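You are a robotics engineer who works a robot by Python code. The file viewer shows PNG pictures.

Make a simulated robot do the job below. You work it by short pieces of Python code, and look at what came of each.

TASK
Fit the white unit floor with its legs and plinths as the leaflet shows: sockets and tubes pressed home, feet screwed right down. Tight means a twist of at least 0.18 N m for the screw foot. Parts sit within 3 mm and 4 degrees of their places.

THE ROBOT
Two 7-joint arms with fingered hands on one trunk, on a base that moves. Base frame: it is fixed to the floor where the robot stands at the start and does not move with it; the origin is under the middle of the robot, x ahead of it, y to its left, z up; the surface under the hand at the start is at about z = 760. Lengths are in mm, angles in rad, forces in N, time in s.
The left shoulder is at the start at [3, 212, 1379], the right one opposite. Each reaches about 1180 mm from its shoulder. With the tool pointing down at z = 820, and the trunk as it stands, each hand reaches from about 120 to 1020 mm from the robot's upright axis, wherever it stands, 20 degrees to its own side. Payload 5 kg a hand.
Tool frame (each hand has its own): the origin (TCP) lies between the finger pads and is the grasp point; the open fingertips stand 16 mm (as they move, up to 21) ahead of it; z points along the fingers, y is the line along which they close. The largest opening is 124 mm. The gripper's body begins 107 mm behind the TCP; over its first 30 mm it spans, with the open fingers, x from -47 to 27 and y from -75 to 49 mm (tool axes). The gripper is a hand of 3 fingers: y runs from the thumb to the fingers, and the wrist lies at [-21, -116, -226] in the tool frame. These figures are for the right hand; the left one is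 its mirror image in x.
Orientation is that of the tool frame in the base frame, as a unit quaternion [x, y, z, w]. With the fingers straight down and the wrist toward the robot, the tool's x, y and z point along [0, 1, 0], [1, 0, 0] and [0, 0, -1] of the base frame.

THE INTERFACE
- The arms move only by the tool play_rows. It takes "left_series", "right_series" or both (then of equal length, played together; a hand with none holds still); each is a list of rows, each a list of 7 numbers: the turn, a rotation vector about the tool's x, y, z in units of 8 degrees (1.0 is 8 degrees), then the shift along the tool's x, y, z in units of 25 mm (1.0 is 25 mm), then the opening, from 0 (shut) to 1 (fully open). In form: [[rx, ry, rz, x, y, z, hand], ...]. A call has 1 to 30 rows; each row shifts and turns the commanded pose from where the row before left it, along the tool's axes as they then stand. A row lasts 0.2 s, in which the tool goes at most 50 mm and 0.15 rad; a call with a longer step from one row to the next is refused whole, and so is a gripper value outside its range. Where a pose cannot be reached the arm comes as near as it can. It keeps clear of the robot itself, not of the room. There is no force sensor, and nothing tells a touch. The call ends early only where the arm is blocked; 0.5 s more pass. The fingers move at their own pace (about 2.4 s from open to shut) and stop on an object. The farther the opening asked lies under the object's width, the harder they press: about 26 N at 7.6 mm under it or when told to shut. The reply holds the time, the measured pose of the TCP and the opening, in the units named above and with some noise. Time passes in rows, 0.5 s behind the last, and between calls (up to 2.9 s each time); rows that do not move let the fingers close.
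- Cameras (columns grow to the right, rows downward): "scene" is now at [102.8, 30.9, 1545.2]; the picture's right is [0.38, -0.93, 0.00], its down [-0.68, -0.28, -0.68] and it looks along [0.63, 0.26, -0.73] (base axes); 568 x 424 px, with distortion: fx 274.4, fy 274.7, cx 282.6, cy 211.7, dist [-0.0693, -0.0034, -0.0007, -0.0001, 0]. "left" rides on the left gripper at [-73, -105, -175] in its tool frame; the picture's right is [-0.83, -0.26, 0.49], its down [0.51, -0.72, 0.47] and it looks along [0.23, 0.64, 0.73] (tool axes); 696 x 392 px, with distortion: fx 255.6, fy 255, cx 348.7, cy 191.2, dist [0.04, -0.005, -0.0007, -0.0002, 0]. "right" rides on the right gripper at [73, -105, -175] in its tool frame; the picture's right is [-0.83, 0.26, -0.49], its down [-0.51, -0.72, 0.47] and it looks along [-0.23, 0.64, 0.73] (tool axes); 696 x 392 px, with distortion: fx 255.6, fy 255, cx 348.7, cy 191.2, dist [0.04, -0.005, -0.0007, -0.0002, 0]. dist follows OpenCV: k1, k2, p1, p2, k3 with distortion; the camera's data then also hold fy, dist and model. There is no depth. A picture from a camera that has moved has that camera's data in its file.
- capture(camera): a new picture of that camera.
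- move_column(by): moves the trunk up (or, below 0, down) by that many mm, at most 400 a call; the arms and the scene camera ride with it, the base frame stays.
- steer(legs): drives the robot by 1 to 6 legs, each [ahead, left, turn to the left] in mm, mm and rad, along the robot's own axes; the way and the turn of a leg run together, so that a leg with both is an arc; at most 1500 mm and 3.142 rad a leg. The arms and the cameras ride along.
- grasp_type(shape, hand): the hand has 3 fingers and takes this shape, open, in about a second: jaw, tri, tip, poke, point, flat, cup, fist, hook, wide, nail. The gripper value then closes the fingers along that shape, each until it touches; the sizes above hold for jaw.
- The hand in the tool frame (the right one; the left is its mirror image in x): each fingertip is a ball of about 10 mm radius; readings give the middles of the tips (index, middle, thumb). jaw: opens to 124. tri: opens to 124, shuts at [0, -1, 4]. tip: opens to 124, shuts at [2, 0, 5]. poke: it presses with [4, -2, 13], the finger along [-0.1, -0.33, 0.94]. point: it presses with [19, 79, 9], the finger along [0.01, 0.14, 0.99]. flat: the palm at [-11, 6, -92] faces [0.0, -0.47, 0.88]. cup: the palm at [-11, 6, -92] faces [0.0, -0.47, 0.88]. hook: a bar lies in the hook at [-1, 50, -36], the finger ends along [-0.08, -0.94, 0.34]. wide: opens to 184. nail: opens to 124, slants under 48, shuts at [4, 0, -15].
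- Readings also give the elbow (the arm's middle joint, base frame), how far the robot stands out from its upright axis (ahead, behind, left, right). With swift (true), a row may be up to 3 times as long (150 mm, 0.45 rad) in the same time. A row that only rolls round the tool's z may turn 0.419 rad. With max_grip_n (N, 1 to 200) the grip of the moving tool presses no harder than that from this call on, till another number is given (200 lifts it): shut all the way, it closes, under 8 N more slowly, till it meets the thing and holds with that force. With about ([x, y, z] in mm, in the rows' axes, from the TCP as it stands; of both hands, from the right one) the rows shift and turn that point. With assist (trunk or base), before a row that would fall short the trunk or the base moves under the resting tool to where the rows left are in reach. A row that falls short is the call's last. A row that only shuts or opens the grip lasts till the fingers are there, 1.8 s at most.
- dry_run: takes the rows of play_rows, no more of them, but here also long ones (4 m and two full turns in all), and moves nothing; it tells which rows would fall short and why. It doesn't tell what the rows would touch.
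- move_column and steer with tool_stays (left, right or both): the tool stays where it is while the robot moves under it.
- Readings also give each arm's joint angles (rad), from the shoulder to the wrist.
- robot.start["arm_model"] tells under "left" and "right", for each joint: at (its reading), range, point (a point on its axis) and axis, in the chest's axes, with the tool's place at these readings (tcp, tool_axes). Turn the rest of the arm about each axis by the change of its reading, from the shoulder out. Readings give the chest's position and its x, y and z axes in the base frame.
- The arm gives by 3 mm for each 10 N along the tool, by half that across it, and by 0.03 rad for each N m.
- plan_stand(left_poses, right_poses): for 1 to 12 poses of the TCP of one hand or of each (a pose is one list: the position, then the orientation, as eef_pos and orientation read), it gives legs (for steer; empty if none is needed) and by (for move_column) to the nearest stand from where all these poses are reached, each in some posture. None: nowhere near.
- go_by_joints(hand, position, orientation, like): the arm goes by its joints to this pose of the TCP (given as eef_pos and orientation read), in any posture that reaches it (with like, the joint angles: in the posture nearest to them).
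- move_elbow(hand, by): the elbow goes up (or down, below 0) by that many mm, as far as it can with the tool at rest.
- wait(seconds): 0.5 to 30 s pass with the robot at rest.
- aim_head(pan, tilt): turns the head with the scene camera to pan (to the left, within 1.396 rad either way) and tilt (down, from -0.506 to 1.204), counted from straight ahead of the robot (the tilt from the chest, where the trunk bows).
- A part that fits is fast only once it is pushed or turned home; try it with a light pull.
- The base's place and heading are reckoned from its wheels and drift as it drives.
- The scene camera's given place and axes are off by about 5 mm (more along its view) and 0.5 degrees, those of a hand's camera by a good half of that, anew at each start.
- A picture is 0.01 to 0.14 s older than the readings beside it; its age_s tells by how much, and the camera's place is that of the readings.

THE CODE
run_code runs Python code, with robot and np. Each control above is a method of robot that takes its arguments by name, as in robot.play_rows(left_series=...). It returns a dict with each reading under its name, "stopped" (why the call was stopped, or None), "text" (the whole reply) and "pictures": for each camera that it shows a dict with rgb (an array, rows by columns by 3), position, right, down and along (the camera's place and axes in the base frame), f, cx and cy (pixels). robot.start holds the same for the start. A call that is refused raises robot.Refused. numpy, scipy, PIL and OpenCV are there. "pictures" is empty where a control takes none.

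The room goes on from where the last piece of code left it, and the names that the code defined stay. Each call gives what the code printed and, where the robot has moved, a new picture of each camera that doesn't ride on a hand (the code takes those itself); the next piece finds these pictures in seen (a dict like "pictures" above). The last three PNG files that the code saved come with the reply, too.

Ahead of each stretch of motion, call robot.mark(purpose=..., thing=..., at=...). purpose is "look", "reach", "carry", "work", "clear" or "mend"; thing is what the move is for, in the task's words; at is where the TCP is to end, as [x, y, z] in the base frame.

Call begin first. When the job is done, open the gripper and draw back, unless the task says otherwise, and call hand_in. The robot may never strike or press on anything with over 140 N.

Request:
begin()

```text
The code runs in /workdir/runs/start0.
clock: 0.0
left_eef_pos: [649.1, 437.7, 1040.2]
left_orientation: [0.707, 0.707, -0.001, 0.0]
left_width: 123.6
left_shape: jaw
left_fingertips: [[-9.0, 71.0, 3.8], [16.8, 70.9, 5.4], [0.2, -71.6, 1.5]]
left_joint angles: [0.445, 0.653, 0.059, 1.897, 0.637, -1.55, 0.15]
left_elbow: [159.3, 503.8, 1029.7]
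right_eef_pos: [666.6, -240.2, 1084.7]
right_orientation: [0.707, 0.707, -0.001, -0.001]
right_width: 123.6
right_shape: jaw
right_fingertips: [[8.4, 71.2, 3.9], [-15.4, 71.8, 5.2], [0.2, -71.6, 2.4]]
right_joint angles: [0.616, 0.295, -0.103, 2.011, 0.284, -1.819, 0.222]
right_elbow: [251.9, -346.8, 992.9]
trunk travel left (down, up): [-563.0, 0.0]
robot x, y, heading: [2.0, -2.6, -0.002]
stands out: [762.0, 260.0, 589.0, 424.0]
chest position: [-16.8, 0.0, 1380.8]
chest axes: [[0.9931, 0.0, -0.1172], [0.0, 1.0, 0.0], [0.1172, 0.0, 0.9931]]
head pan, tilt: [0.387, 0.826]
at 0 s; pictures: scene
```

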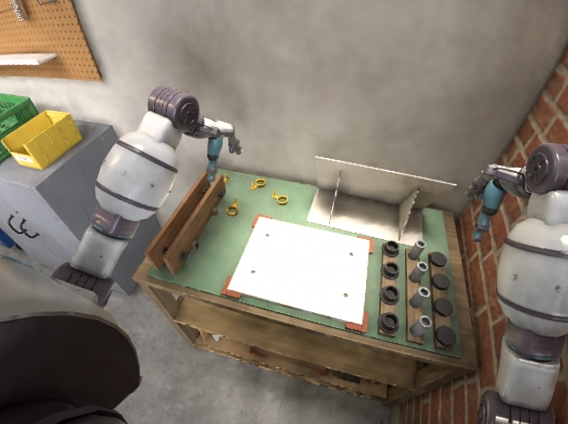

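```python
from PIL import Image
print(robot.start.keys())
print(robot.start['text'])
print(robot.start['arm_model'])
def save(p,name,s=2,crop=None):
    im=Image.fromarray(p['rgb'])
    if crop: im=im.crop(crop)
    im=im.resize((int(im.width*s),int(im.height*s)),Image.LANCZOS); im.save(name)
P={}
for c in ['scene','left','right']:
    r=robot.capture(camera=c)
    p=r['pictures'][c]; P[c]=p
    print({k:v for k,v in p.items() if k!='rgb'})
    save(p,c+'.png',2.5 if c=='scene' else 2)
```

```text
dict_keys(['stopped', 'text', 'clock', 'left_eef_pos', 'left_orientation', 'left_width', 'left_shape', 'left_fingertips', 'left_joint angles', 'left_elbow', 'right_eef_pos', 'right_orientation', 'right_width', 'right_shape', 'right_fingertips', 'right_joint angles', 'right_elbow', 'trunk travel left (down, up)', 'robot x, y, heading', 'stands out', 'chest position', 'chest axes', 'head pan, tilt', 'pictures', 'arm_model'])
clock: 0.0
left_eef_pos: [649.1, 437.7, 1040.2]
left_orientation: [0.707, 0.707, -0.001, 0.0]
left_width: 123.6
left_shape: jaw
left_fingertips: [[-9.0, 71.0, 3.8], [16.8, 70.9, 5.4], [0.2, -71.6, 1.5]]
left_joint angles: [0.445, 0.653, 0.059, 1.897, 0.637, -1.55, 0.15]
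left_elbow: [159.3, 503.8, 1029.7]
right_eef_pos: [666.6, -240.2, 1084.7]
right_orientation: [0.707, 0.707, -0.001, -0.001]
right_width: 123.6
right_shape: jaw
right_fingertips: [[8.4, 71.2, 3.9], [-15.4, 71.8, 5.2], [0.2, -71.6, 2.4]]
right_joint angles: [0.616, 0.295, -0.103, 2.011, 0.284, -1.819, 0.222]
right_elbow: [251.9, -346.8, 992.9]
trunk travel left (down, up): [-563.0, 0.0]
robot x, y, heading: [2.0, -2.6, -0.002]
stands out: [762.0, 260.0, 589.0, 424.0]
chest position: [-16.8, 0.0, 1380.8]
chest axes: [[0.9931, 0.0, -0.1172], [0.0, 1.0, 0.0], [0.1172, 0.0, 0.9931]]
head pan, tilt: [0.387, 0.826]
{'left': {'at': [0.44471, 0.6524, 0.05969, 1.89682, 0.63652, -1.54933, 0.15045], 'range': [[-1.15192, 2.96706], [-0.40143, 2.56563], [-2.56563, 2.56563], [0.03491, 2.51327], [-2.86234, 2.86234], [-2.00713, 2.00713], [-3.00197, 3.00197]], 'point': [[20.0, 127.9, 0.0], [20.0, 211.7, 0.0], [69.0, 298.8, -103.0], [215.3, 503.8, -326.6], [340.2, 503.9, -251.4], [559.3, 459.0, -50.9], [597.3, 459.0, -90.7]], 'axis': [[0.0, -1.0, 0.0], [0.9027, 0.0, 0.4302], [-0.3419, -0.607, 0.7174], [0.3145, -0.7933, -0.5214], [-0.7294, 0.1495, -0.6675], [-0.1082, -0.9888, -0.1032], [-0.6909, 0.0001, 0.7229]], 'slides': [False, False, False, False, False, False, False], 'tcp': [700.6, 437.6, -261.4], 'tool_axes': [[-0.0002, 1.0, -0.0003], [0.9932, 0.0002, 0.1167], [0.1167, -0.0003, -0.9932]]}, 'right': {'at': [0.6168, 0.29566, -0.10245, 2.01027, 0.28414, -1.81828, 0.22113], 'range': [[-1.15192, 2.96706], [-0.40143, 2.56563], [-2.56563, 2.56563], [0.03491, 2.51327], [-2.86234, 2.86234], [-2.00713, 2.00713], [-3.00197, 3.00197]], 'point': [[20.0, -128.0, 0.0], [20.0, -211.7, 0.0], [99.4, -253.5, -112.0], [314.4, -347.6, -353.6], [417.8, -325.5, -253.1], [572.3, -261.7, -3.6], [610.3, -261.7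, -43.4]], 'axis': [[0.0, -1.0, 0.0], [-0.8158, 0.0, -0.5784], [0.5533, -0.2913, -0.7804], [-0.0842, -0.9516, 0.2955], [0.5146, 0.2124, 0.8307], [0.1584, -0.9757, 0.1514], [0.6909, 0.0, -0.7229]], 'slides': [False, False, False, False, False, False, False], 'tcp': [713.6, -240.4, -214.1], 'tool_axes': [[0.0002, 1.0, 0.0001], [0.9932, -0.0002, 0.1167], [0.1167, 0.0001, -0.9932]]}}
{'position': array([ 102.8,   30.9, 1545.2]), 'right': array([ 0.377 , -0.9262,  0.    ]), 'down': array([-0.6802, -0.2769, -0.6788]), 'along': array([ 0.6287,  0.2559, -0.7344]), 'f': 274.4, 'cx': 282.6, 'cy': 211.7, 'fy': 274.7, 'dist': array([-0.0693, -0.0034, -0.0007, -0.0001,  0.    ]), 'model': 'radial', 'age_s': 0.015}
{'position': array([ 543. ,  362.2, 1216.9]), 'right': array([-0.2624, -0.8302, -0.4918]), 'down': array([-0.7212,  0.5074, -0.4716]), 'along': array([ 0.6411,  0.2309, -0.7319]), 'f': 255.6, 'cx': 348.7, 'cy': 191.2, 'fy': 255.0, 'dist': array([ 0.04  , -0.005 , -0.0007, -0.0002,  0.    ]), 'model': 'radial', 'age_s': 0.03}
{'position': array([ 560.9, -167.8, 1260.9]), 'right': array([ 0.2619, -0.8304,  0.4917]), 'down': array([-0.7221, -0.5066, -0.4711]), 'along': array([ 0.6403, -0.2317, -0.7324]), 'f': 255.6, 'cx': 348.7, 'cy': 191.2, 'fy': 255.0, 'dist': array([ 0.04  , -0.005 , -0.0007, -0.0002,  0.    ]), 'model': 'radial', 'age_s': 0.029}
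at 0 s; pictures: scene.png, left.png, right.png
```

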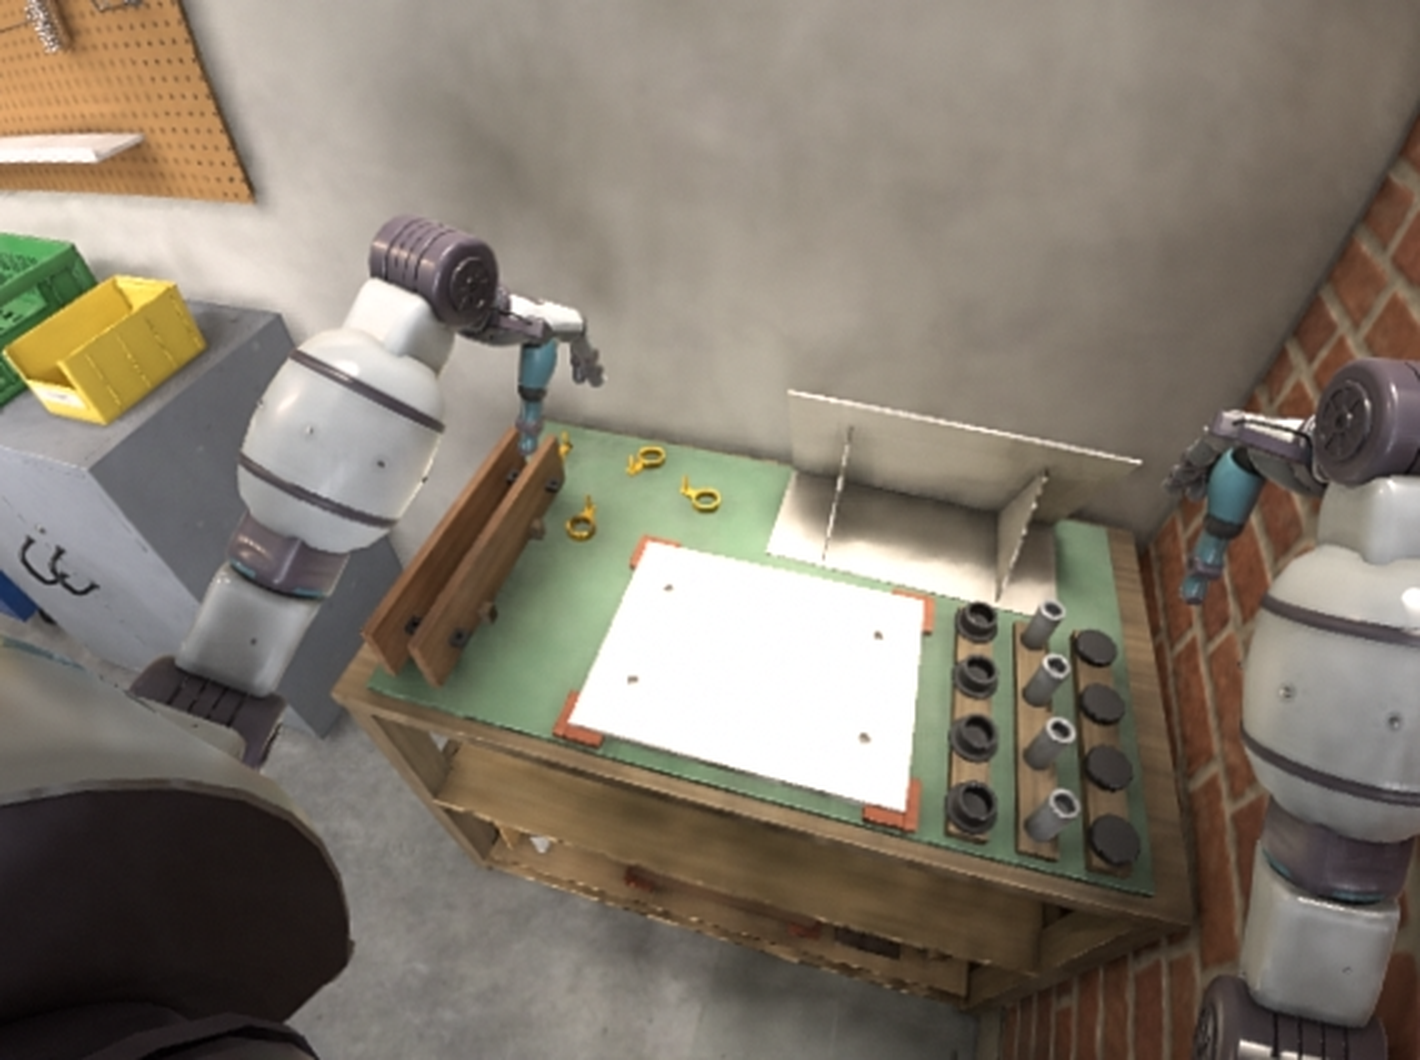

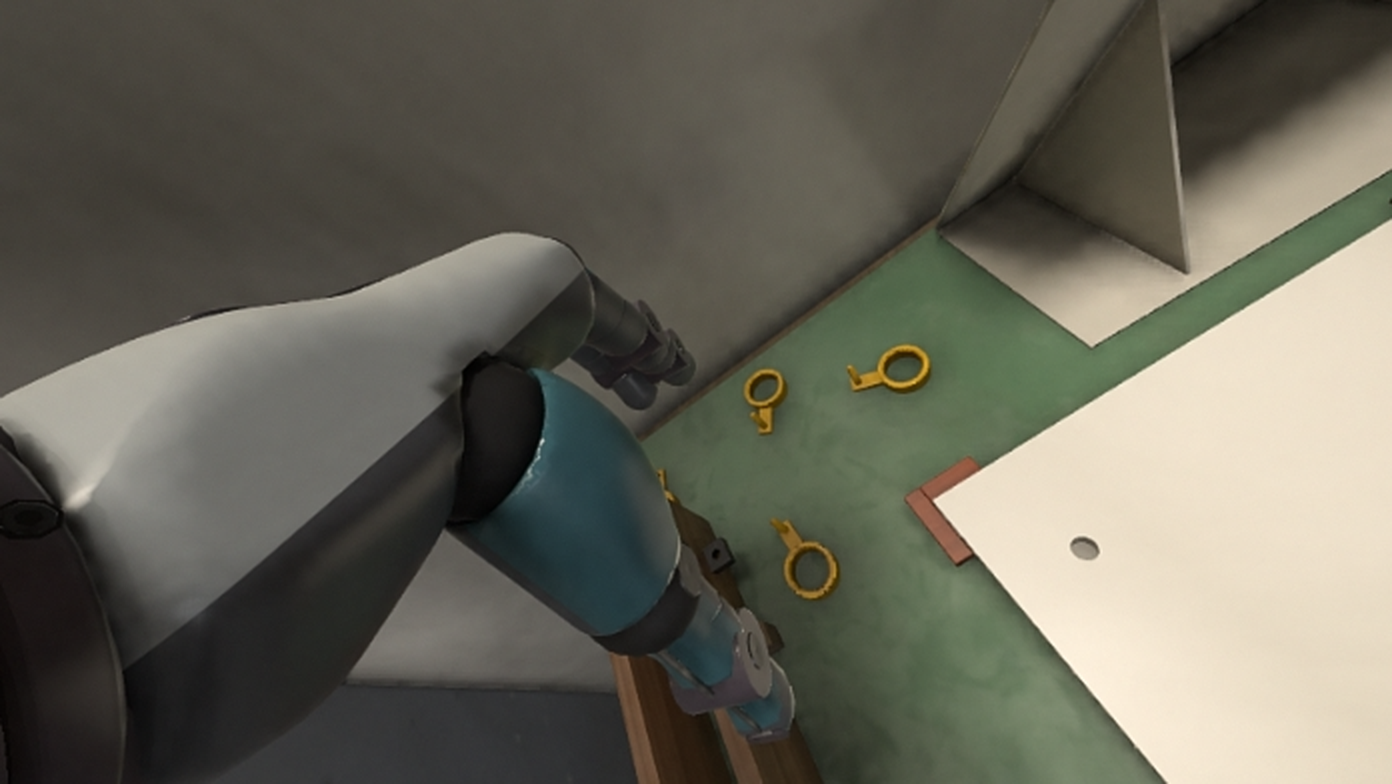

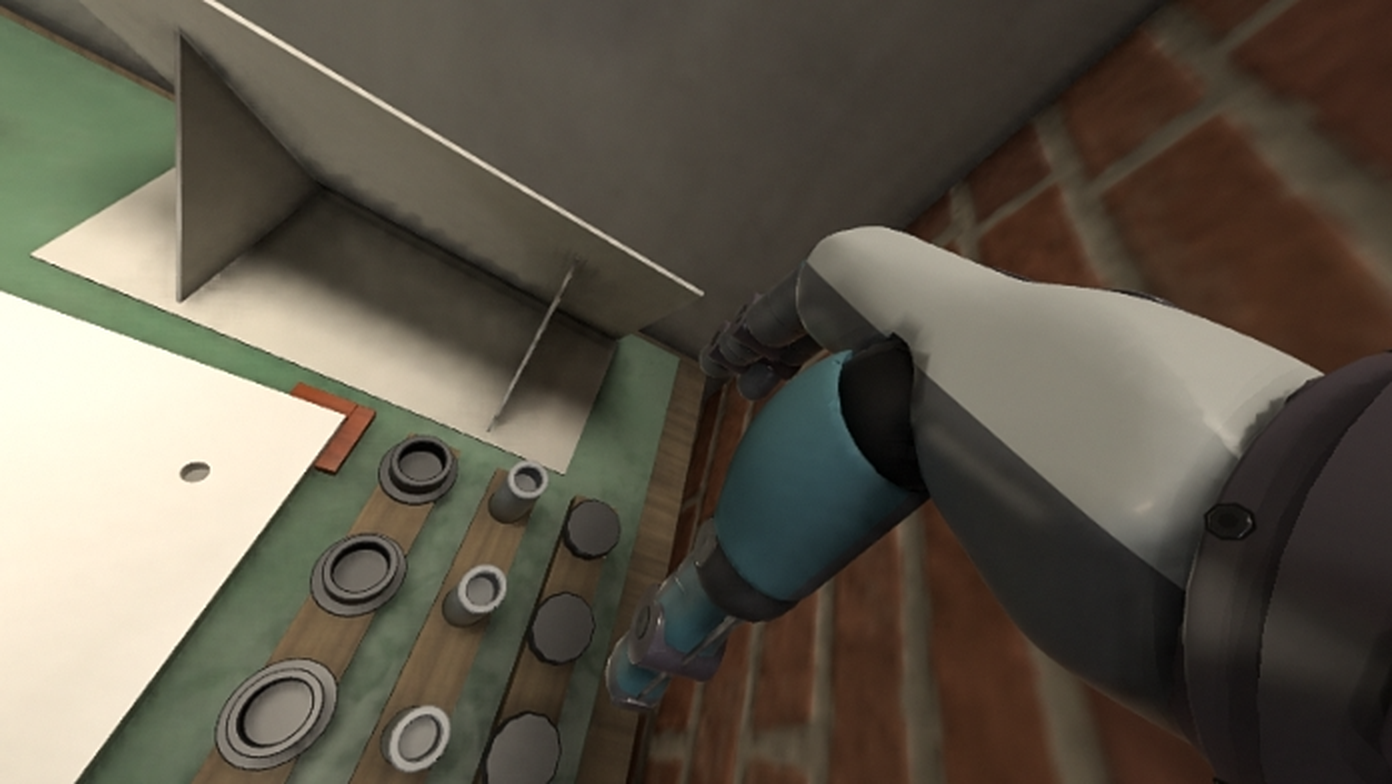

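```python
import cv2
from scipy.spatial.transform import Rotation as Rot
def Kd(p):
    K=np.array([[p['f'],0,p['cx']],[0,p.get('fy',p['f']),p['cy']],[0,0,1.]])
    return K,np.array(p['dist'],float)
def Rc(p):
    M=np.array([p['right'],p['down'],p['along']],float).T
    u,s,vt=np.linalg.svd(M); return u@vt
def ray(p,uv):
    K,d=Kd(p)
    n=cv2.undistortPointsIter(np.array([[uv]],float),K,d,None,None,(3,50,1e-9))[0,0]
    v=Rc(p)@np.array([n[0],n[1],1]); return np.array(p['position'],float),v/np.linalg.norm(v)
def onz(p,uv,z):
    o,v=ray(p,uv); return o+v*(z-o[2])/v[2]
def proj(p,X):
    X=np.atleast_2d(np.array(X,float)); K,d=Kd(p)
    Xc=(X-p['position'])@Rc(p)
    return cv2.projectPoints(Xc,np.zeros(3),np.zeros(3),K,d)[0][:,0]
def tri(obs):
    A=np.zeros((3,3));b=np.zeros(3);R=[]
    for p,uv in obs:
        o,v=ray(p,uv);M=np.eye(3)-np.outer(v,v);A+=M;b+=M@o;R.append((o,M))
    X=np.linalg.solve(A,b);return X.round(1),[round(np.linalg.norm(M@(X-o)),1) for o,M in R]
np.set_printoptions(suppress=True,precision=2,linewidth=150)
S,L,R=P['scene'],P['left'],P['right']
s=lambda u,v:((u+.5)/2.5-.5,(v+.5)/2.5-.5)
h=lambda u,v:((u+.5)/2-.5,(v+.5)/2-.5)
print('stand top right',tri([(S,s(1140,462)),(R,h(703,293))]))
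print('stand base near left',tri([(S,s(768,552)),(R,h(33,256)),(L,h(1092,347))]))
print('stand base near right',tri([(S,s(1055,615)),(R,h(566,473))]))
print('stand base far left',onz(L,h(940,232),762))
print('hole FR',tri([(S,s(878,635)),(R,h(194,472))]))
print('hole FL',tri([(S,s(668,588)),(L,h(1084,548))]))
for n,uv in dict(tFL=(530,420),tFR=(1135,530),tNL=(335,695),tNR=(1195,925)).items(): print(n,onz(S,s(*uv),760))
save(S,'a.png',6,(300,140,480,260))
save(S,'b.png',6,(135,150,300,290))
save(S,'c.png',6,(340,220,490,370))
```

```text
stand top right (array([ 864.2, -226.8, 1007.7]), [np.float64(0.6), np.float64(0.6)])
stand base near left (array([746.2, 190.7, 783.8]), [np.float64(6.1), np.float64(4.9), np.float64(4.9)])
stand base near right (array([ 795.5, -218.2,  771.5]), [np.float64(6.1), np.float64(6.1)])
stand base far left [945.29 193.38 762.  ]
hole FR (array([662.7,  11.8, 782.5]), [np.float64(2.8), np.float64(2.8)])
hole FL (array([611.7, 292.6, 815.3]), [np.float64(2.6), np.float64(2.6)])
tFL [907.13 710.95 760.  ]
tFR [1033.5  -331.68  760.  ]
tNL [320.85 643.44 760.  ]
tNR [ 439.6  -394.01  760.  ]
at 0 s; pictures: a.png, b.png, c.png
```

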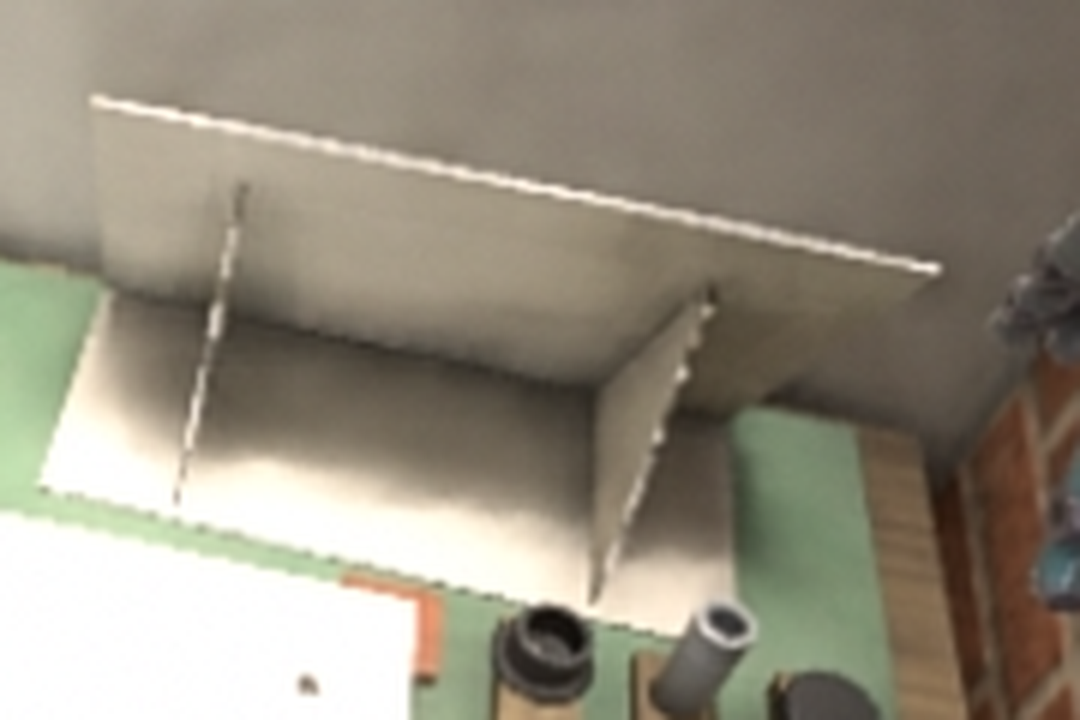

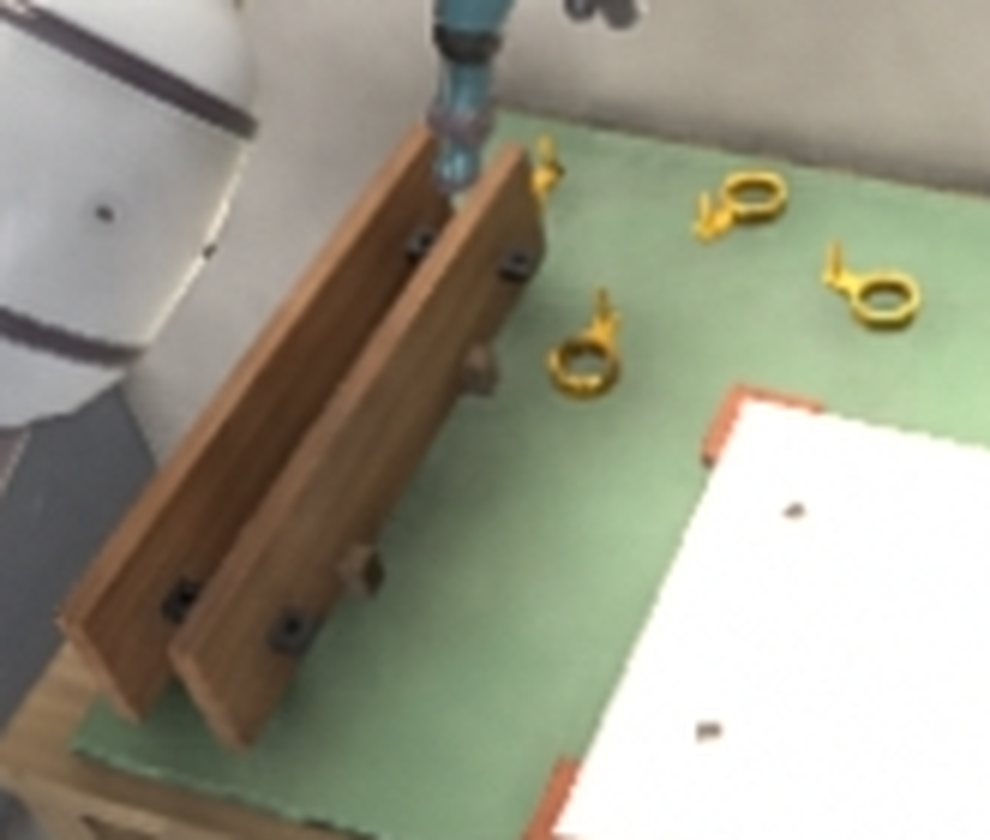

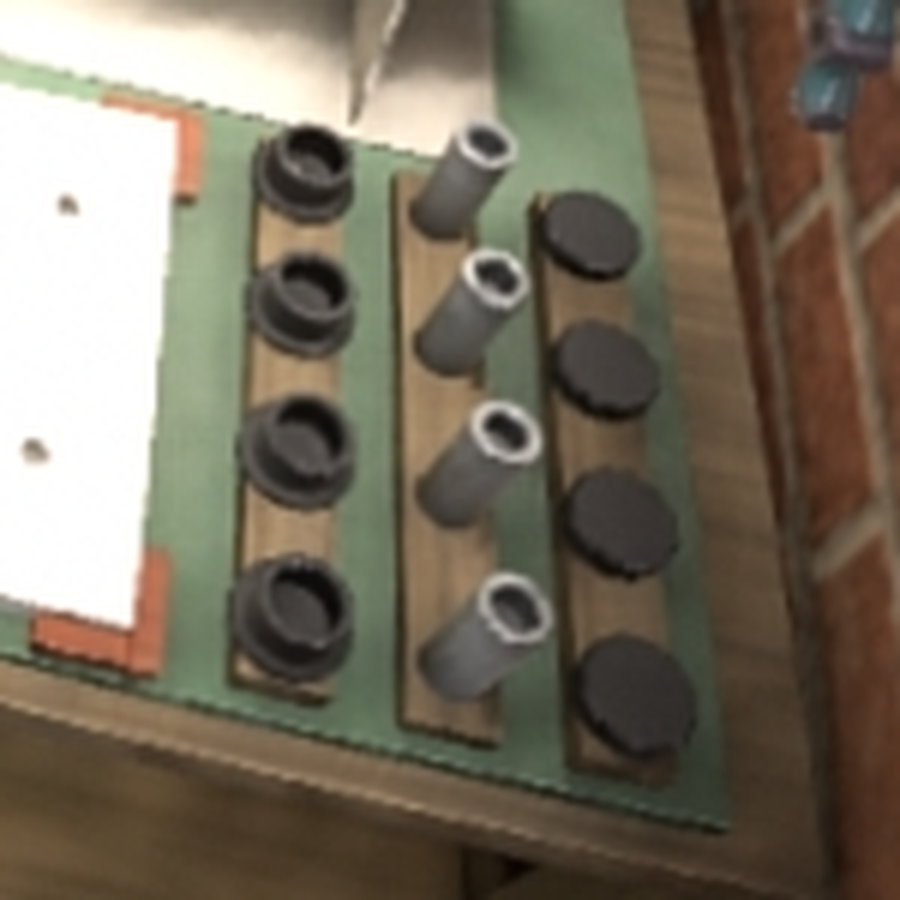

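```python
robot.mark(purpose="look",thing="leaflet",at=[666,-240,1085])
r=robot.aim_head(pan=0.1,tilt=0.25)
print(r['text'])
S1=r['pictures']['scene']
save(S1,'a.png',2)
```

```text
clock: 1.4
left_eef_pos: [649.1, 437.7, 1040.2]
left_orientation: [0.707, 0.707, -0.001, 0.0]
left_width: 123.6
left_shape: jaw
left_fingertips: [[-9.0, 71.0, 3.8], [16.8, 70.9, 5.4], [0.2, -71.6, 1.5]]
left_joint angles: [0.445, 0.653, 0.059, 1.897, 0.637, -1.55, 0.15]
left_elbow: [159.3, 503.8, 1029.7]
right_eef_pos: [666.6, -240.2, 1084.6]
right_orientation: [0.707, 0.707, -0.001, -0.001]
right_width: 123.6
right_shape: jaw
right_fingertips: [[8.4, 71.2, 3.9], [-15.4, 71.8, 5.2], [0.2, -71.6, 2.4]]
right_joint angles: [0.616, 0.295, -0.103, 2.011, 0.284, -1.819, 0.222]
right_elbow: [251.9, -346.8, 992.9]
trunk travel left (down, up): [-563.0, 0.0]
robot x, y, heading: [2.0, -2.6, -0.002]
stands out: [762.0, 260.0, 589.0, 424.0]
chest position: [-16.8, 0.0, 1380.8]
chest axes: [[0.9931, 0.0, -0.1172], [0.0, 1.0, 0.0], [0.1172, 0.0, 0.9931]]
head pan, tilt: [0.099, 0.25]
Traceback (most recent call last):
  File "code3", line 5, in <module>
    S1=r['pictures']['scene']
       ~~~~~~~~~~~~~^^^^^^^^^
KeyError: 'scene'
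at 1 s; pictures: scene
```

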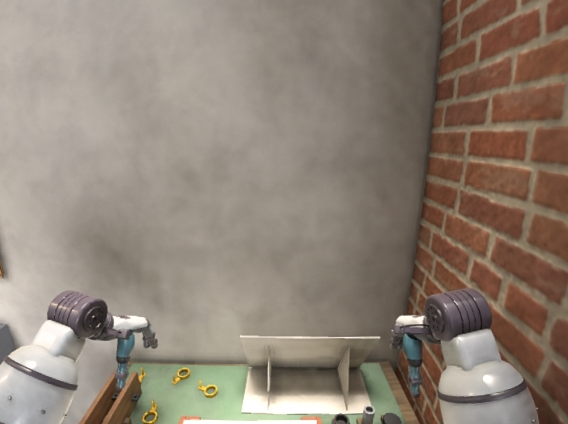

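```python
S1=seen['scene']
robot.mark(purpose="look",thing="unit floor and parts",at=[666,-240,1085])
r=robot.aim_head(pan=0.12,tilt=0.9)
def cap(c): return robot.capture(camera=c)['pictures'][c]
S2=cap('scene'); print({k:v for k,v in S2.items() if k!='rgb'}); print({k:v for k,v in S1.items() if k!='rgb'})
save(S2,'a.png',2.5)
# wall corner: vertical line
def horiz(p,uv):
    o,v=ray(p,uv); return o[:2],v[:2]/np.linalg.norm(v[:2])
for p,uv in [(S1,(443,0)),(S1,(411,285)),(S,s(1400,160)),(S,s(1170,500)),(R,h(1160,5)),(R,h(920,215))]:
    print(horiz(p,uv))
```

```text
{'position': array([ 104. ,    9.4, 1539.1]), 'right': array([ 0.12, -0.99,  0.  ]), 'down': array([-0.78, -0.1 , -0.62]), 'along': array([ 0.62,  0.08, -0.78]), 'f': 274.4, 'cx': 282.6, 'cy': 211.7, 'fy': 274.7, 'dist': array([-0.07, -0.  , -0.  , -0.  ,  0.  ]), 'model': 'radial', 'age_s': 0.048}
{'position': array([ 123.3,    9.6, 1598.1]), 'right': array([ 0.1, -1. ,  0. ]), 'down': array([-0.25, -0.02, -0.97]), 'along': array([ 0.96,  0.1 , -0.25]), 'f': 274.4, 'cx': 282.6, 'cy': 211.7, 'fy': 274.7, 'dist': array([-0.07, -0.  , -0.  , -0.  ,  0.  ]), 'model': 'radial', 'age_s': 0.023}
(array([123.3,   9.6]), array([ 0.92, -0.39]))
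(array([123.3,   9.6]), array([ 0.93, -0.38]))
(array([102.8,  30.9]), array([ 0.92, -0.4 ]))
(array([102.8,  30.9]), array([ 0.92, -0.38]))
(array([ 560.9, -167.8]), array([ 0.92, -0.39]))
(array([ 560.9, -167.8]), array([ 0.92, -0.39]))
at 3 s; pictures: scene, a.png
```

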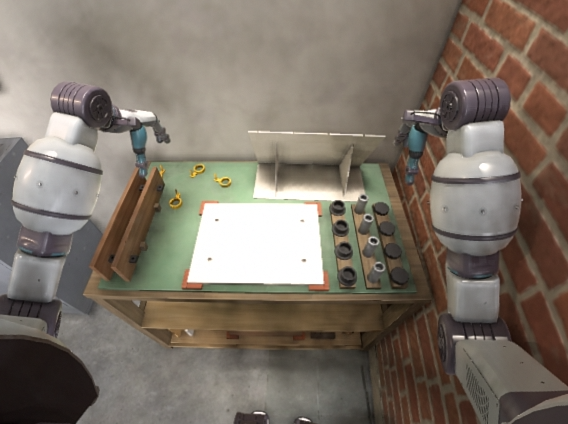

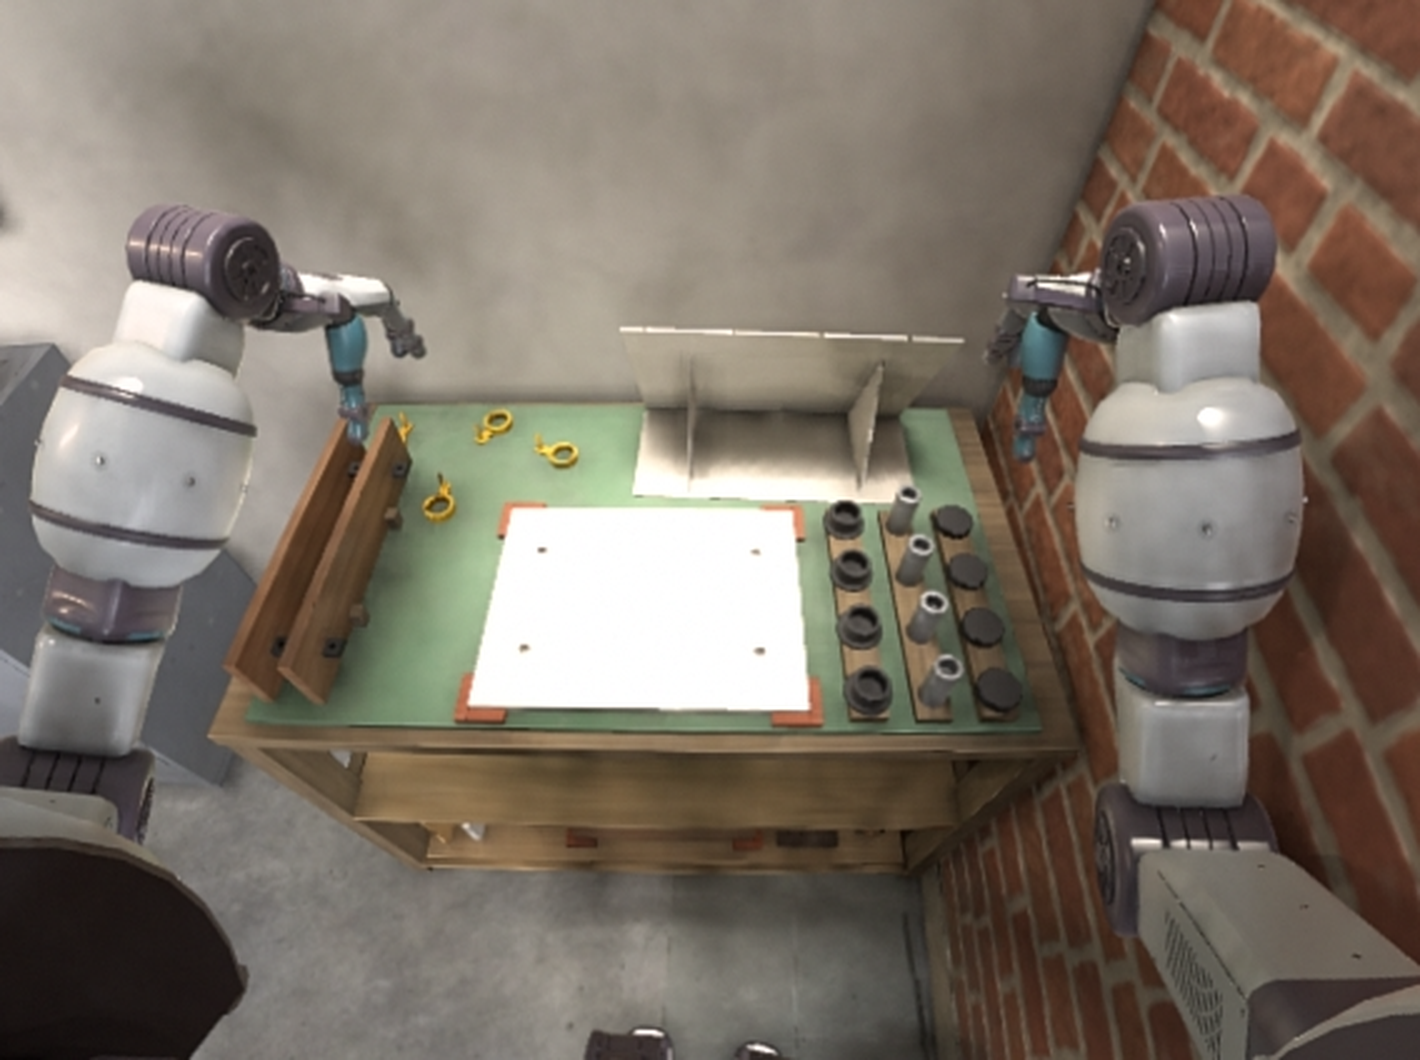

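```python
for uv in [(935,885),(945,960),(958,1050),(920,880),(932,1050)]: print('floor',onz(S2,s(*uv),0))
for n,uv in dict(tFL=(370,403),tFR=(968,408),tNL=(210,735),tNR=(1080,748),bNL=(633,495),bNR=(915,503),bFL=(643,408),bFR=(903,412)).items(): print(n,onz(S2,s(*uv),760))
print(tri([(S2,s(962,340)),(R,h(703,293)),(S1,(378.5,338))]))
o,v=ray(S2,s(620,328)); print(o+v*(1007-o[2])/v[2])
print(onz(R,h(618,340),763),onz(L,h(940,232),763),onz(R,h(566,473),763),onz(L,h(1092,347),763),onz(R,h(33,256),763))
save(S2,'a.png',6,(150,310,380,370))
save(R,'b.png',4,(0,0,400,260))
```

```text
floor [ 438.85 -425.4     0.  ]
floor [ 299.63 -437.73    0.  ]
floor [ 147.36 -454.47   -0.  ]
floor [ 445.7  -394.53    0.  ]
floor [ 143.46 -405.62    0.  ]
tFL [923.21 699.26 760.  ]
tFR [1033.24 -326.18  760.  ]
tNL [325.71 647.25 760.  ]
tNR [ 442.15 -394.72  760.  ]
bNL [768.96 203.57 760.  ]
bNR [ 804.91 -219.94  760.  ]
bFL [963.16 223.69 760.  ]
bFR [1007.97 -213.64  760.  ]
(array([ 866.4, -224.7, 1007.4]), [np.float64(3.5), np.float64(3.2), np.float64(5.1)])
[ 840.03  213.57 1007.  ]
[ 987.97 -206.32  763.  ] [944.41 193.75 763.  ] [ 796.62 -224.6   763.  ] [751.68 179.64 763.  ] [757.96 202.57 763.  ]
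at 3 s; pictures: a.png, b.png
```

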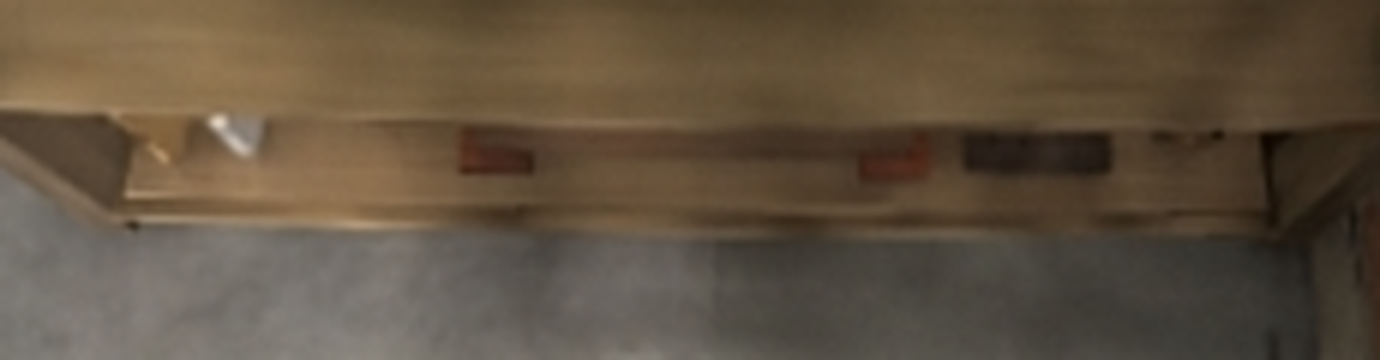

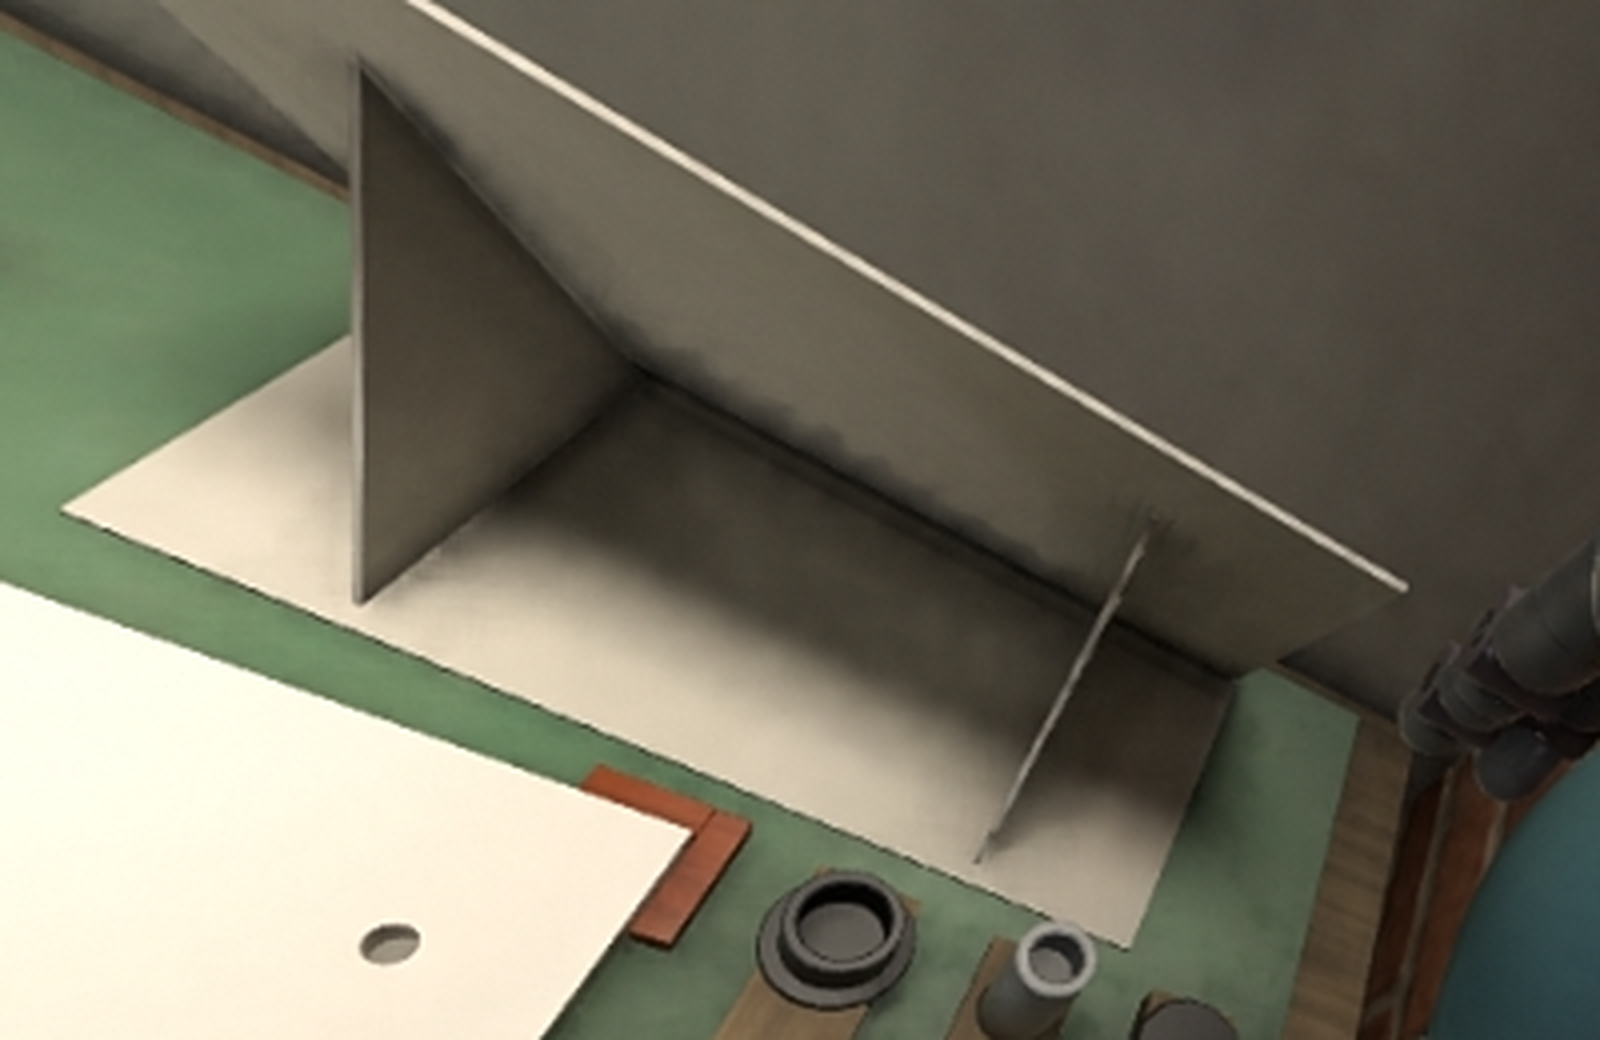

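```python
AM=robot.start['arm_model']
last=robot.capture(camera='scene')
def state():
    global last
    last=robot.capture(camera='scene'); return last
def pose(hand,st=None):
    st=st or last
    return np.array(st[hand+'_eef_pos'],float),Rot.from_quat(st[hand+'_orientation']).as_matrix()
def fk(hand,q,st=None,full=False):
    st=st or last
    m=AM[hand]; Rr=np.eye(3); t=np.zeros(3); pts=[];axs=[]
    for i in range(7):
        a=np.array(m['axis'][i]);a=a/np.linalg.norm(a);p=np.array(m['point'][i])
        pts.append(Rr@p+t); axs.append(Rr@a)
        Ri=Rot.from_rotvec(a*(q[i]-m['at'][i])).as_matrix()
        t=Rr@(p-Ri@p)+t; Rr=Rr@Ri
    C=np.array(st['chest axes']).T; c=np.array(st['chest position'])
    P_=C@(Rr@np.array(m['tcp'])+t)+c; R_=C@Rr@np.array(m['tool_axes']).T
    if full: return P_,R_,np.array([C@p+c for p in pts]),np.array([C@a for a in axs])
    return P_,R_
for hnd in ['left','right']:
    print(fk(hnd,last[hnd+'_joint angles'],full=True))
r=robot.dry_run(left_series=[[0,0,0,-8,4,0,1],[0,0,-5,0,0,0,1]])
print(r['text']); print(r.keys())
```

```text
Traceback (most recent call last):
  File "code6", line 23, in <module>
    print(fk(hnd,last[hnd+'_joint angles'],full=True))
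                 ~~~~^^^^^^^^^^^^^^^^^^^^^
KeyError: 'left_joint angles'
at 3 s; pictures: none, as the robot has not moved
```

```python
print(last.keys(), last['text'])
last=robot.start
for hnd in ['left','right']:
    print(fk(hnd,last[hnd+'_joint angles'],full=True))
r=robot.dry_run(left_series=[[0,0,0,-8,4,0,1],[0,0,-5,0,0,0,1]])
print(r['text']); print(r.keys())
print([m for m in dir(robot) if not m.startswith('_')])
```

```text
dict_keys(['stopped', 'text', 'taken', 'pictures']) taken
(array([ 648.17,  437.52, 1039.16]), array([[ 0.,  1., -0.],
       [ 1., -0.,  0.],
       [ 0., -0., -1.]]), array([[   3.06,  127.9 , 1378.46],
       [   3.06,  211.7 , 1378.46],
       [  39.67,  298.87, 1270.48],
       [ 158.79,  504.01, 1031.42],
       [ 291.64,  504.  , 1091.46],
       [ 532.7 ,  458.86, 1264.87],
       [ 565.75,  458.86, 1220.87]]), array([[ 0.  , -1.  ,  0.  ],
       [ 0.95,  0.  ,  0.32],
       [-0.26, -0.61,  0.75],
       [ 0.25, -0.79, -0.56],
       [-0.8 ,  0.15, -0.58],
       [-0.12, -0.99, -0.09],
       [-0.6 ,  0.  ,  0.8 ]]))
(array([ 666.3 , -239.73, 1084.11]), array([[ 0.,  1., -0.],
       [ 1., -0.,  0.],
       [ 0., -0., -1.]]), array([[   3.06, -128.  , 1378.46],
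       [   3.06, -211.7 , 1378.46],
       [  68.7 , -253.41, 1257.85],
       [ 253.72, -347.28,  992.51],
       [ 368.19, -325.09, 1080.17],
       [ 550.86, -261.17, 1309.81],
       [ 583.89, -261.14, 1265.8 ]]), array([[ 0.  , -1.  ,  0.  ],
       [-0.88,  0.  , -0.48],
       [ 0.46, -0.29, -0.84],
       [-0.05, -0.95,  0.3 ],
       [ 0.61,  0.21,  0.76],
       [ 0.18, -0.98,  0.13],
       [ 0.6 ,  0.  , -0.8 ]]))
every row is in reach
left fingertips at the last pose, as now bent (base frame): [[808.0, 276.0, 1036.0], [792.0, 296.0, 1035.0], [693.0, 191.0, 1038.0]]
dict_keys(['stopped', 'text', 'every row is in reach', 'left fingertips at the last pose, as now bent (base frame)', 'pictures'])
['Refused', 'start']
at 3 s; pictures: scene
```

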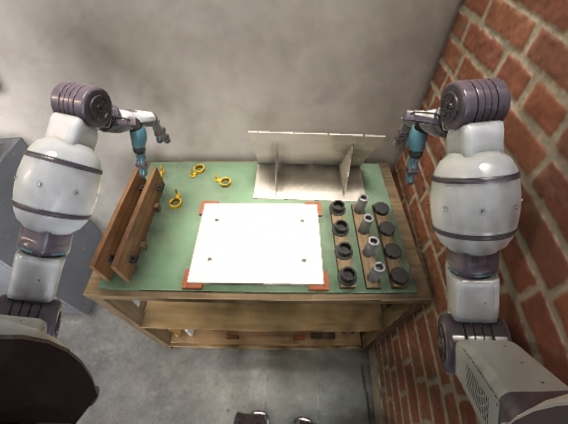

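```python
from scipy.optimize import least_squares, minimize
th=0.108
Rz=lambda a:Rot.from_rotvec([0,0,a]).as_matrix()
T0=Rz(th)
print('toes',onz(S2,s(650,1030),100),onz(S2,s(650,1030),200),onz(S2,s(650,1030),0))
print('cab',onz(S2,s(225,785),0)@T0,onz(S,s(325,740),0)@T0)
for n,uv in dict(tFL=(370,403),tFR=(968,408),tNL=(210,735),tNR=(1080,748)).items(): print(n,onz(S2,s(*uv),760)@T0)
for uv in [(542,550),(755,552),(524,648),(760,651)]: print('hole',onz(S2,s(*uv),778)@T0)
CAM={'right':(np.array([73,-105,-175.]),np.array([[-.83,.26,-.49],[-.51,-.72,.47],[-.23,.64,.73]]).T)}
p0,R0=pose('right'); CAM['right']=(R0.T@(R['position']-p0),R0.T@Rc(R))
p0,R0=pose('left'); CAM['left']=(R0.T@(L['position']-p0),R0.T@Rc(L))
print(CAM)
def vcam(hand,p,Rm):
    c,M=CAM[hand]; M=Rm@M
    d=dict(R); d.update(position=p+Rm@c,right=M[:,0],down=M[:,1],along=M[:,2]); return d
poly=np.array([(700,355),(760,295),(810,250),(860,226),(900,230),(1000,275),(1150,295),(1320,375),(1392,350),(1392,784),(1200,784),(1170,715),(1060,670),(980,580),(925,495),(790,605),(725,650),(720,675),(655,705),(610,700),(605,660),(700,530),(720,490),(750,420),(735,390)],np.float32)/2
# table frame
TR,TL,BR,BL=np.array([837,-317,1007.]),np.array([852,122,1007.]),np.array([960,-320,763.]),np.array([972,115,763.])
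G=np.array([[(1-a)*((1-b)*TR+b*TL)+a*((1-b)*BR+b*BL) for b in np.linspace(0,1,5)] for a in np.linspace(0,1,3)]).reshape(-1,3)
nrm=np.cross(TL-TR,BR-TR);nrm/=np.linalg.norm(nrm);nrm*=np.sign(nrm[2])
SPH=np.array([[8,72,4,14],[-16,72,4,14],[0,-72,2,14],[0,75,-35,22],[0,-65,-40,22],[-5,45,-90,35],[0,-45,-90,35],[-10,-20,-120,45],[-15,-55,-150,45],[-21,-83,-182,50],[-21,-116,-226,75],[73,-105,-175,30]],float)
def score(x):
    p=x[:3];Rm=Rot.from_rotvec(x[3:]/200).as_matrix()@Rb
    c=vcam('right',p,Rm); d=G-c['position']; dist=np.linalg.norm(d,axis=1)
    if ((d@c['along'])/dist).min()<0.3: return 1e3
    uv=proj(c,G); pen=0
    pen+=np.sum(np.maximum(0,8-uv)+np.maximum(0,uv-[688,384]))
    pen+=sum(max(0,8+cv2.pointPolygonTest(poly,(float(a),float(b)),True)) for a,b in uv)
    W=SPH[:,:3]@Rm.T+p
    pen+=5*np.sum(np.maximum(0,W[:,0]+SPH[:,3]-(1000-25)))
    pen+=5*np.sum(np.maximum(0,1007+30-(W[:,2]-SPH[:,3])))
    dens=(-d@nrm)/dist**2*255
    return pen*0.02-np.mean(dens)-dens.min()
res=[]
for yaw in [0,-0.5,-1,-1.5,0.7,1.5]:
    Rb=Rz(yaw)@np.array([[0,1,0],[1,0,0],[0,0,-1.]])@Rot.from_rotvec([0.5,0,0]).as_matrix()
    x=np.array([880,-100,1090,0,0,0.])
    for k in range(2):
        o=minimize(score,x,method='Nelder-Mead',options=dict(maxfev=1200,initial_simplex=np.vstack([x,x+np.eye(6)*40])));x=o.x
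    Rm=Rot.from_rotvec(x[3:]/200).as_matrix()@Rb
    res.append((x[:3],Rm));print(yaw,o.fun,x[:3],'cam',vcam('right',x[:3],Rm)['position'],'wrist',x[:3]+Rm@[-21,-116,-226]);print(Rm)
```

```text
toes [118.56 111.7  100.  ] [117.54 104.59 200.  ] [119.57 118.81   0.  ]
cab [ 558.62 1113.74    0.  ] [ 547.8  1119.93    0.  ]
tFL [993.2  595.68 760.  ]
tFR [ 992.06 -435.65  760.  ]
tNL [393.58 608.37 760.  ]
tNR [ 397.03 -440.08  760.  ]
hole [667.88 235.18 778.  ]
hole [668.61 -60.16 778.  ]
hole [514.86 233.37 778.  ]
hole [515.46 -61.98 778.  ]
{'right': (array([  72.4, -106.2, -175.9]), array([[-0.83, -0.51, -0.23],
       [ 0.26, -0.72,  0.64],
       [-0.49,  0.47,  0.73]])), 'left': (array([ -75.75, -106.35, -176.44]), array([[-0.83,  0.51,  0.23],
       [-0.26, -0.72,  0.64],
       [ 0.49,  0.47,  0.73]]))}
0 0.07116130358818193 [ 886.74 -167.37 1066.4 ] cam [ 745.28 -177.76 1231.76] wrist [ 727.47 -282.66 1228.63]
[[-0.02  0.98  0.2 ]
 [ 0.88 -0.08  0.47]
 [ 0.47  0.19 -0.86]]
-0.5 -0.35060871787294606 [ 864.14  -45.91 1177.57] cam [ 928.04  117.98 1306.09] wrist [ 899.99   74.75 1399.23]
[[ 0.52  0.66 -0.54]
 [ 0.66 -0.72 -0.23]
 [-0.54 -0.24 -0.81]]
-1 -0.5059501972318321 [ 817.23 -126.63 1104.3 ] cam [ 944.7  -115.94 1280.65] wrist [ 884.85 -175.91 1345.08]
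[[ 0.87  0.16 -0.46]
 [ 0.42 -0.72  0.55]
 [-0.25 -0.67 -0.7 ]]
-1.5 -0.515702651460942 [ 815.79  -99.28 1098.34] cam [ 944.78 -106.21 1273.77] wrist [ 871.5  -138.23 1344.01]
[[ 0.95 -0.07 -0.3 ]
 [ 0.12 -0.81  0.58]
 [-0.28 -0.58 -0.76]]
0.7 -0.23189083473349076 [ 899.62 -139.23 1144.94] cam [ 815.57 -107.68 1343.44] wrist [ 900.   -139.61 1399.84]
[[-0.87  0.47 -0.16]
 [ 0.49  0.75 -0.43]
 [-0.08 -0.45 -0.89]]
1.5 -0.271806299550573 [ 945.86 -127.06 1108.09] cam [ 833.4  -111.76 1294.05] wrist [ 900.    -46.68 1345.6 ]
[[-0.9  -0.2   0.39]
 [-0.42  0.64 -0.65]
 [-0.12 -0.74 -0.66]]
at 3 s; pictures: none, as the robot has not moved
```

```python
for uv in [(498,420),(562,453),(438,505),(405,432)]: print('clip',onz(S2,s(*uv),768)@T0)
for uv in [(765,387),(903,367),(811,569)]: print('clipL',onz(L,h(*uv),770)@T0)
for uv in [(845,512),(851,563),(860,620),(869,683)]: print('sock',onz(S2,s(*uv),805)@T0)
for uv in [(908,495),(921,545),(933,602),(949,666)]: print('tube',onz(S2,s(*uv),855)@T0)
for uv in [(954,520),(968,569),(983,624),(999,688)]: print('foot',onz(S2,s(*uv),795)@T0)
for uv in [(322,703),(408,470),(270,700)]: print('pl bottom',onz(S2,s(*uv),762)@T0)
for z in (850,870,890):
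  print(z,[ (onz(S2,s(*uv),z)@T0).round() for uv in [(283,668),(390,420),(231,666),(342,420)]])
save(S2,'a.png',7,(80,150,240,295))
save(L,'b.png',5,(300,150,500,340))
save(R,'c.png',5,(90,200,330,392))
```

```text
clip [941.53 356.07 768.  ]
clip [866.01 237.83 768.  ]
clip [756.24 408.79 768.  ]
clip [912.48 505.82 768.  ]
clipL [920.08 335.4  770.  ]
clipL [844.51 215.76 770.  ]
clipL [731.36 388.35 770.  ]
sock [ 719.64 -186.06  805.  ]
sock [ 632.15 -184.32  805.  ]
sock [ 545.22 -185.61  805.  ]
sock [ 459.99 -185.97  805.  ]
tube [ 708.48 -261.43  855.  ]
tube [ 625.01 -263.87  855.  ]
tube [ 540.49 -263.19  855.  ]
tube [ 456.62 -265.68  855.  ]
foot [ 715.53 -342.13  795.  ]
foot [ 631.13 -343.46  795.  ]
foot [ 546.34 -344.18  795.  ]
foot [ 458.53 -343.57  795.  ]
pl bottom [440.54 477.92 762.  ]
pl bottom [832.83 479.36 762.  ]
pl bottom [441.76 547.07 762.  ]
850 [array([443., 485., 850.]), array([852., 483., 850.]), array([443., 549., 850.]), array([853., 558., 850.])]
870 [array([433., 471., 870.]), array([831., 469., 870.]), array([433., 533., 870.]), array([831., 542., 870.])]
890 [array([423., 457., 890.]), array([809., 455., 890.]), array([423., 517., 890.]), array([809., 525., 890.])]
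at 3 s; pictures: a.png, b.png, c.png
```

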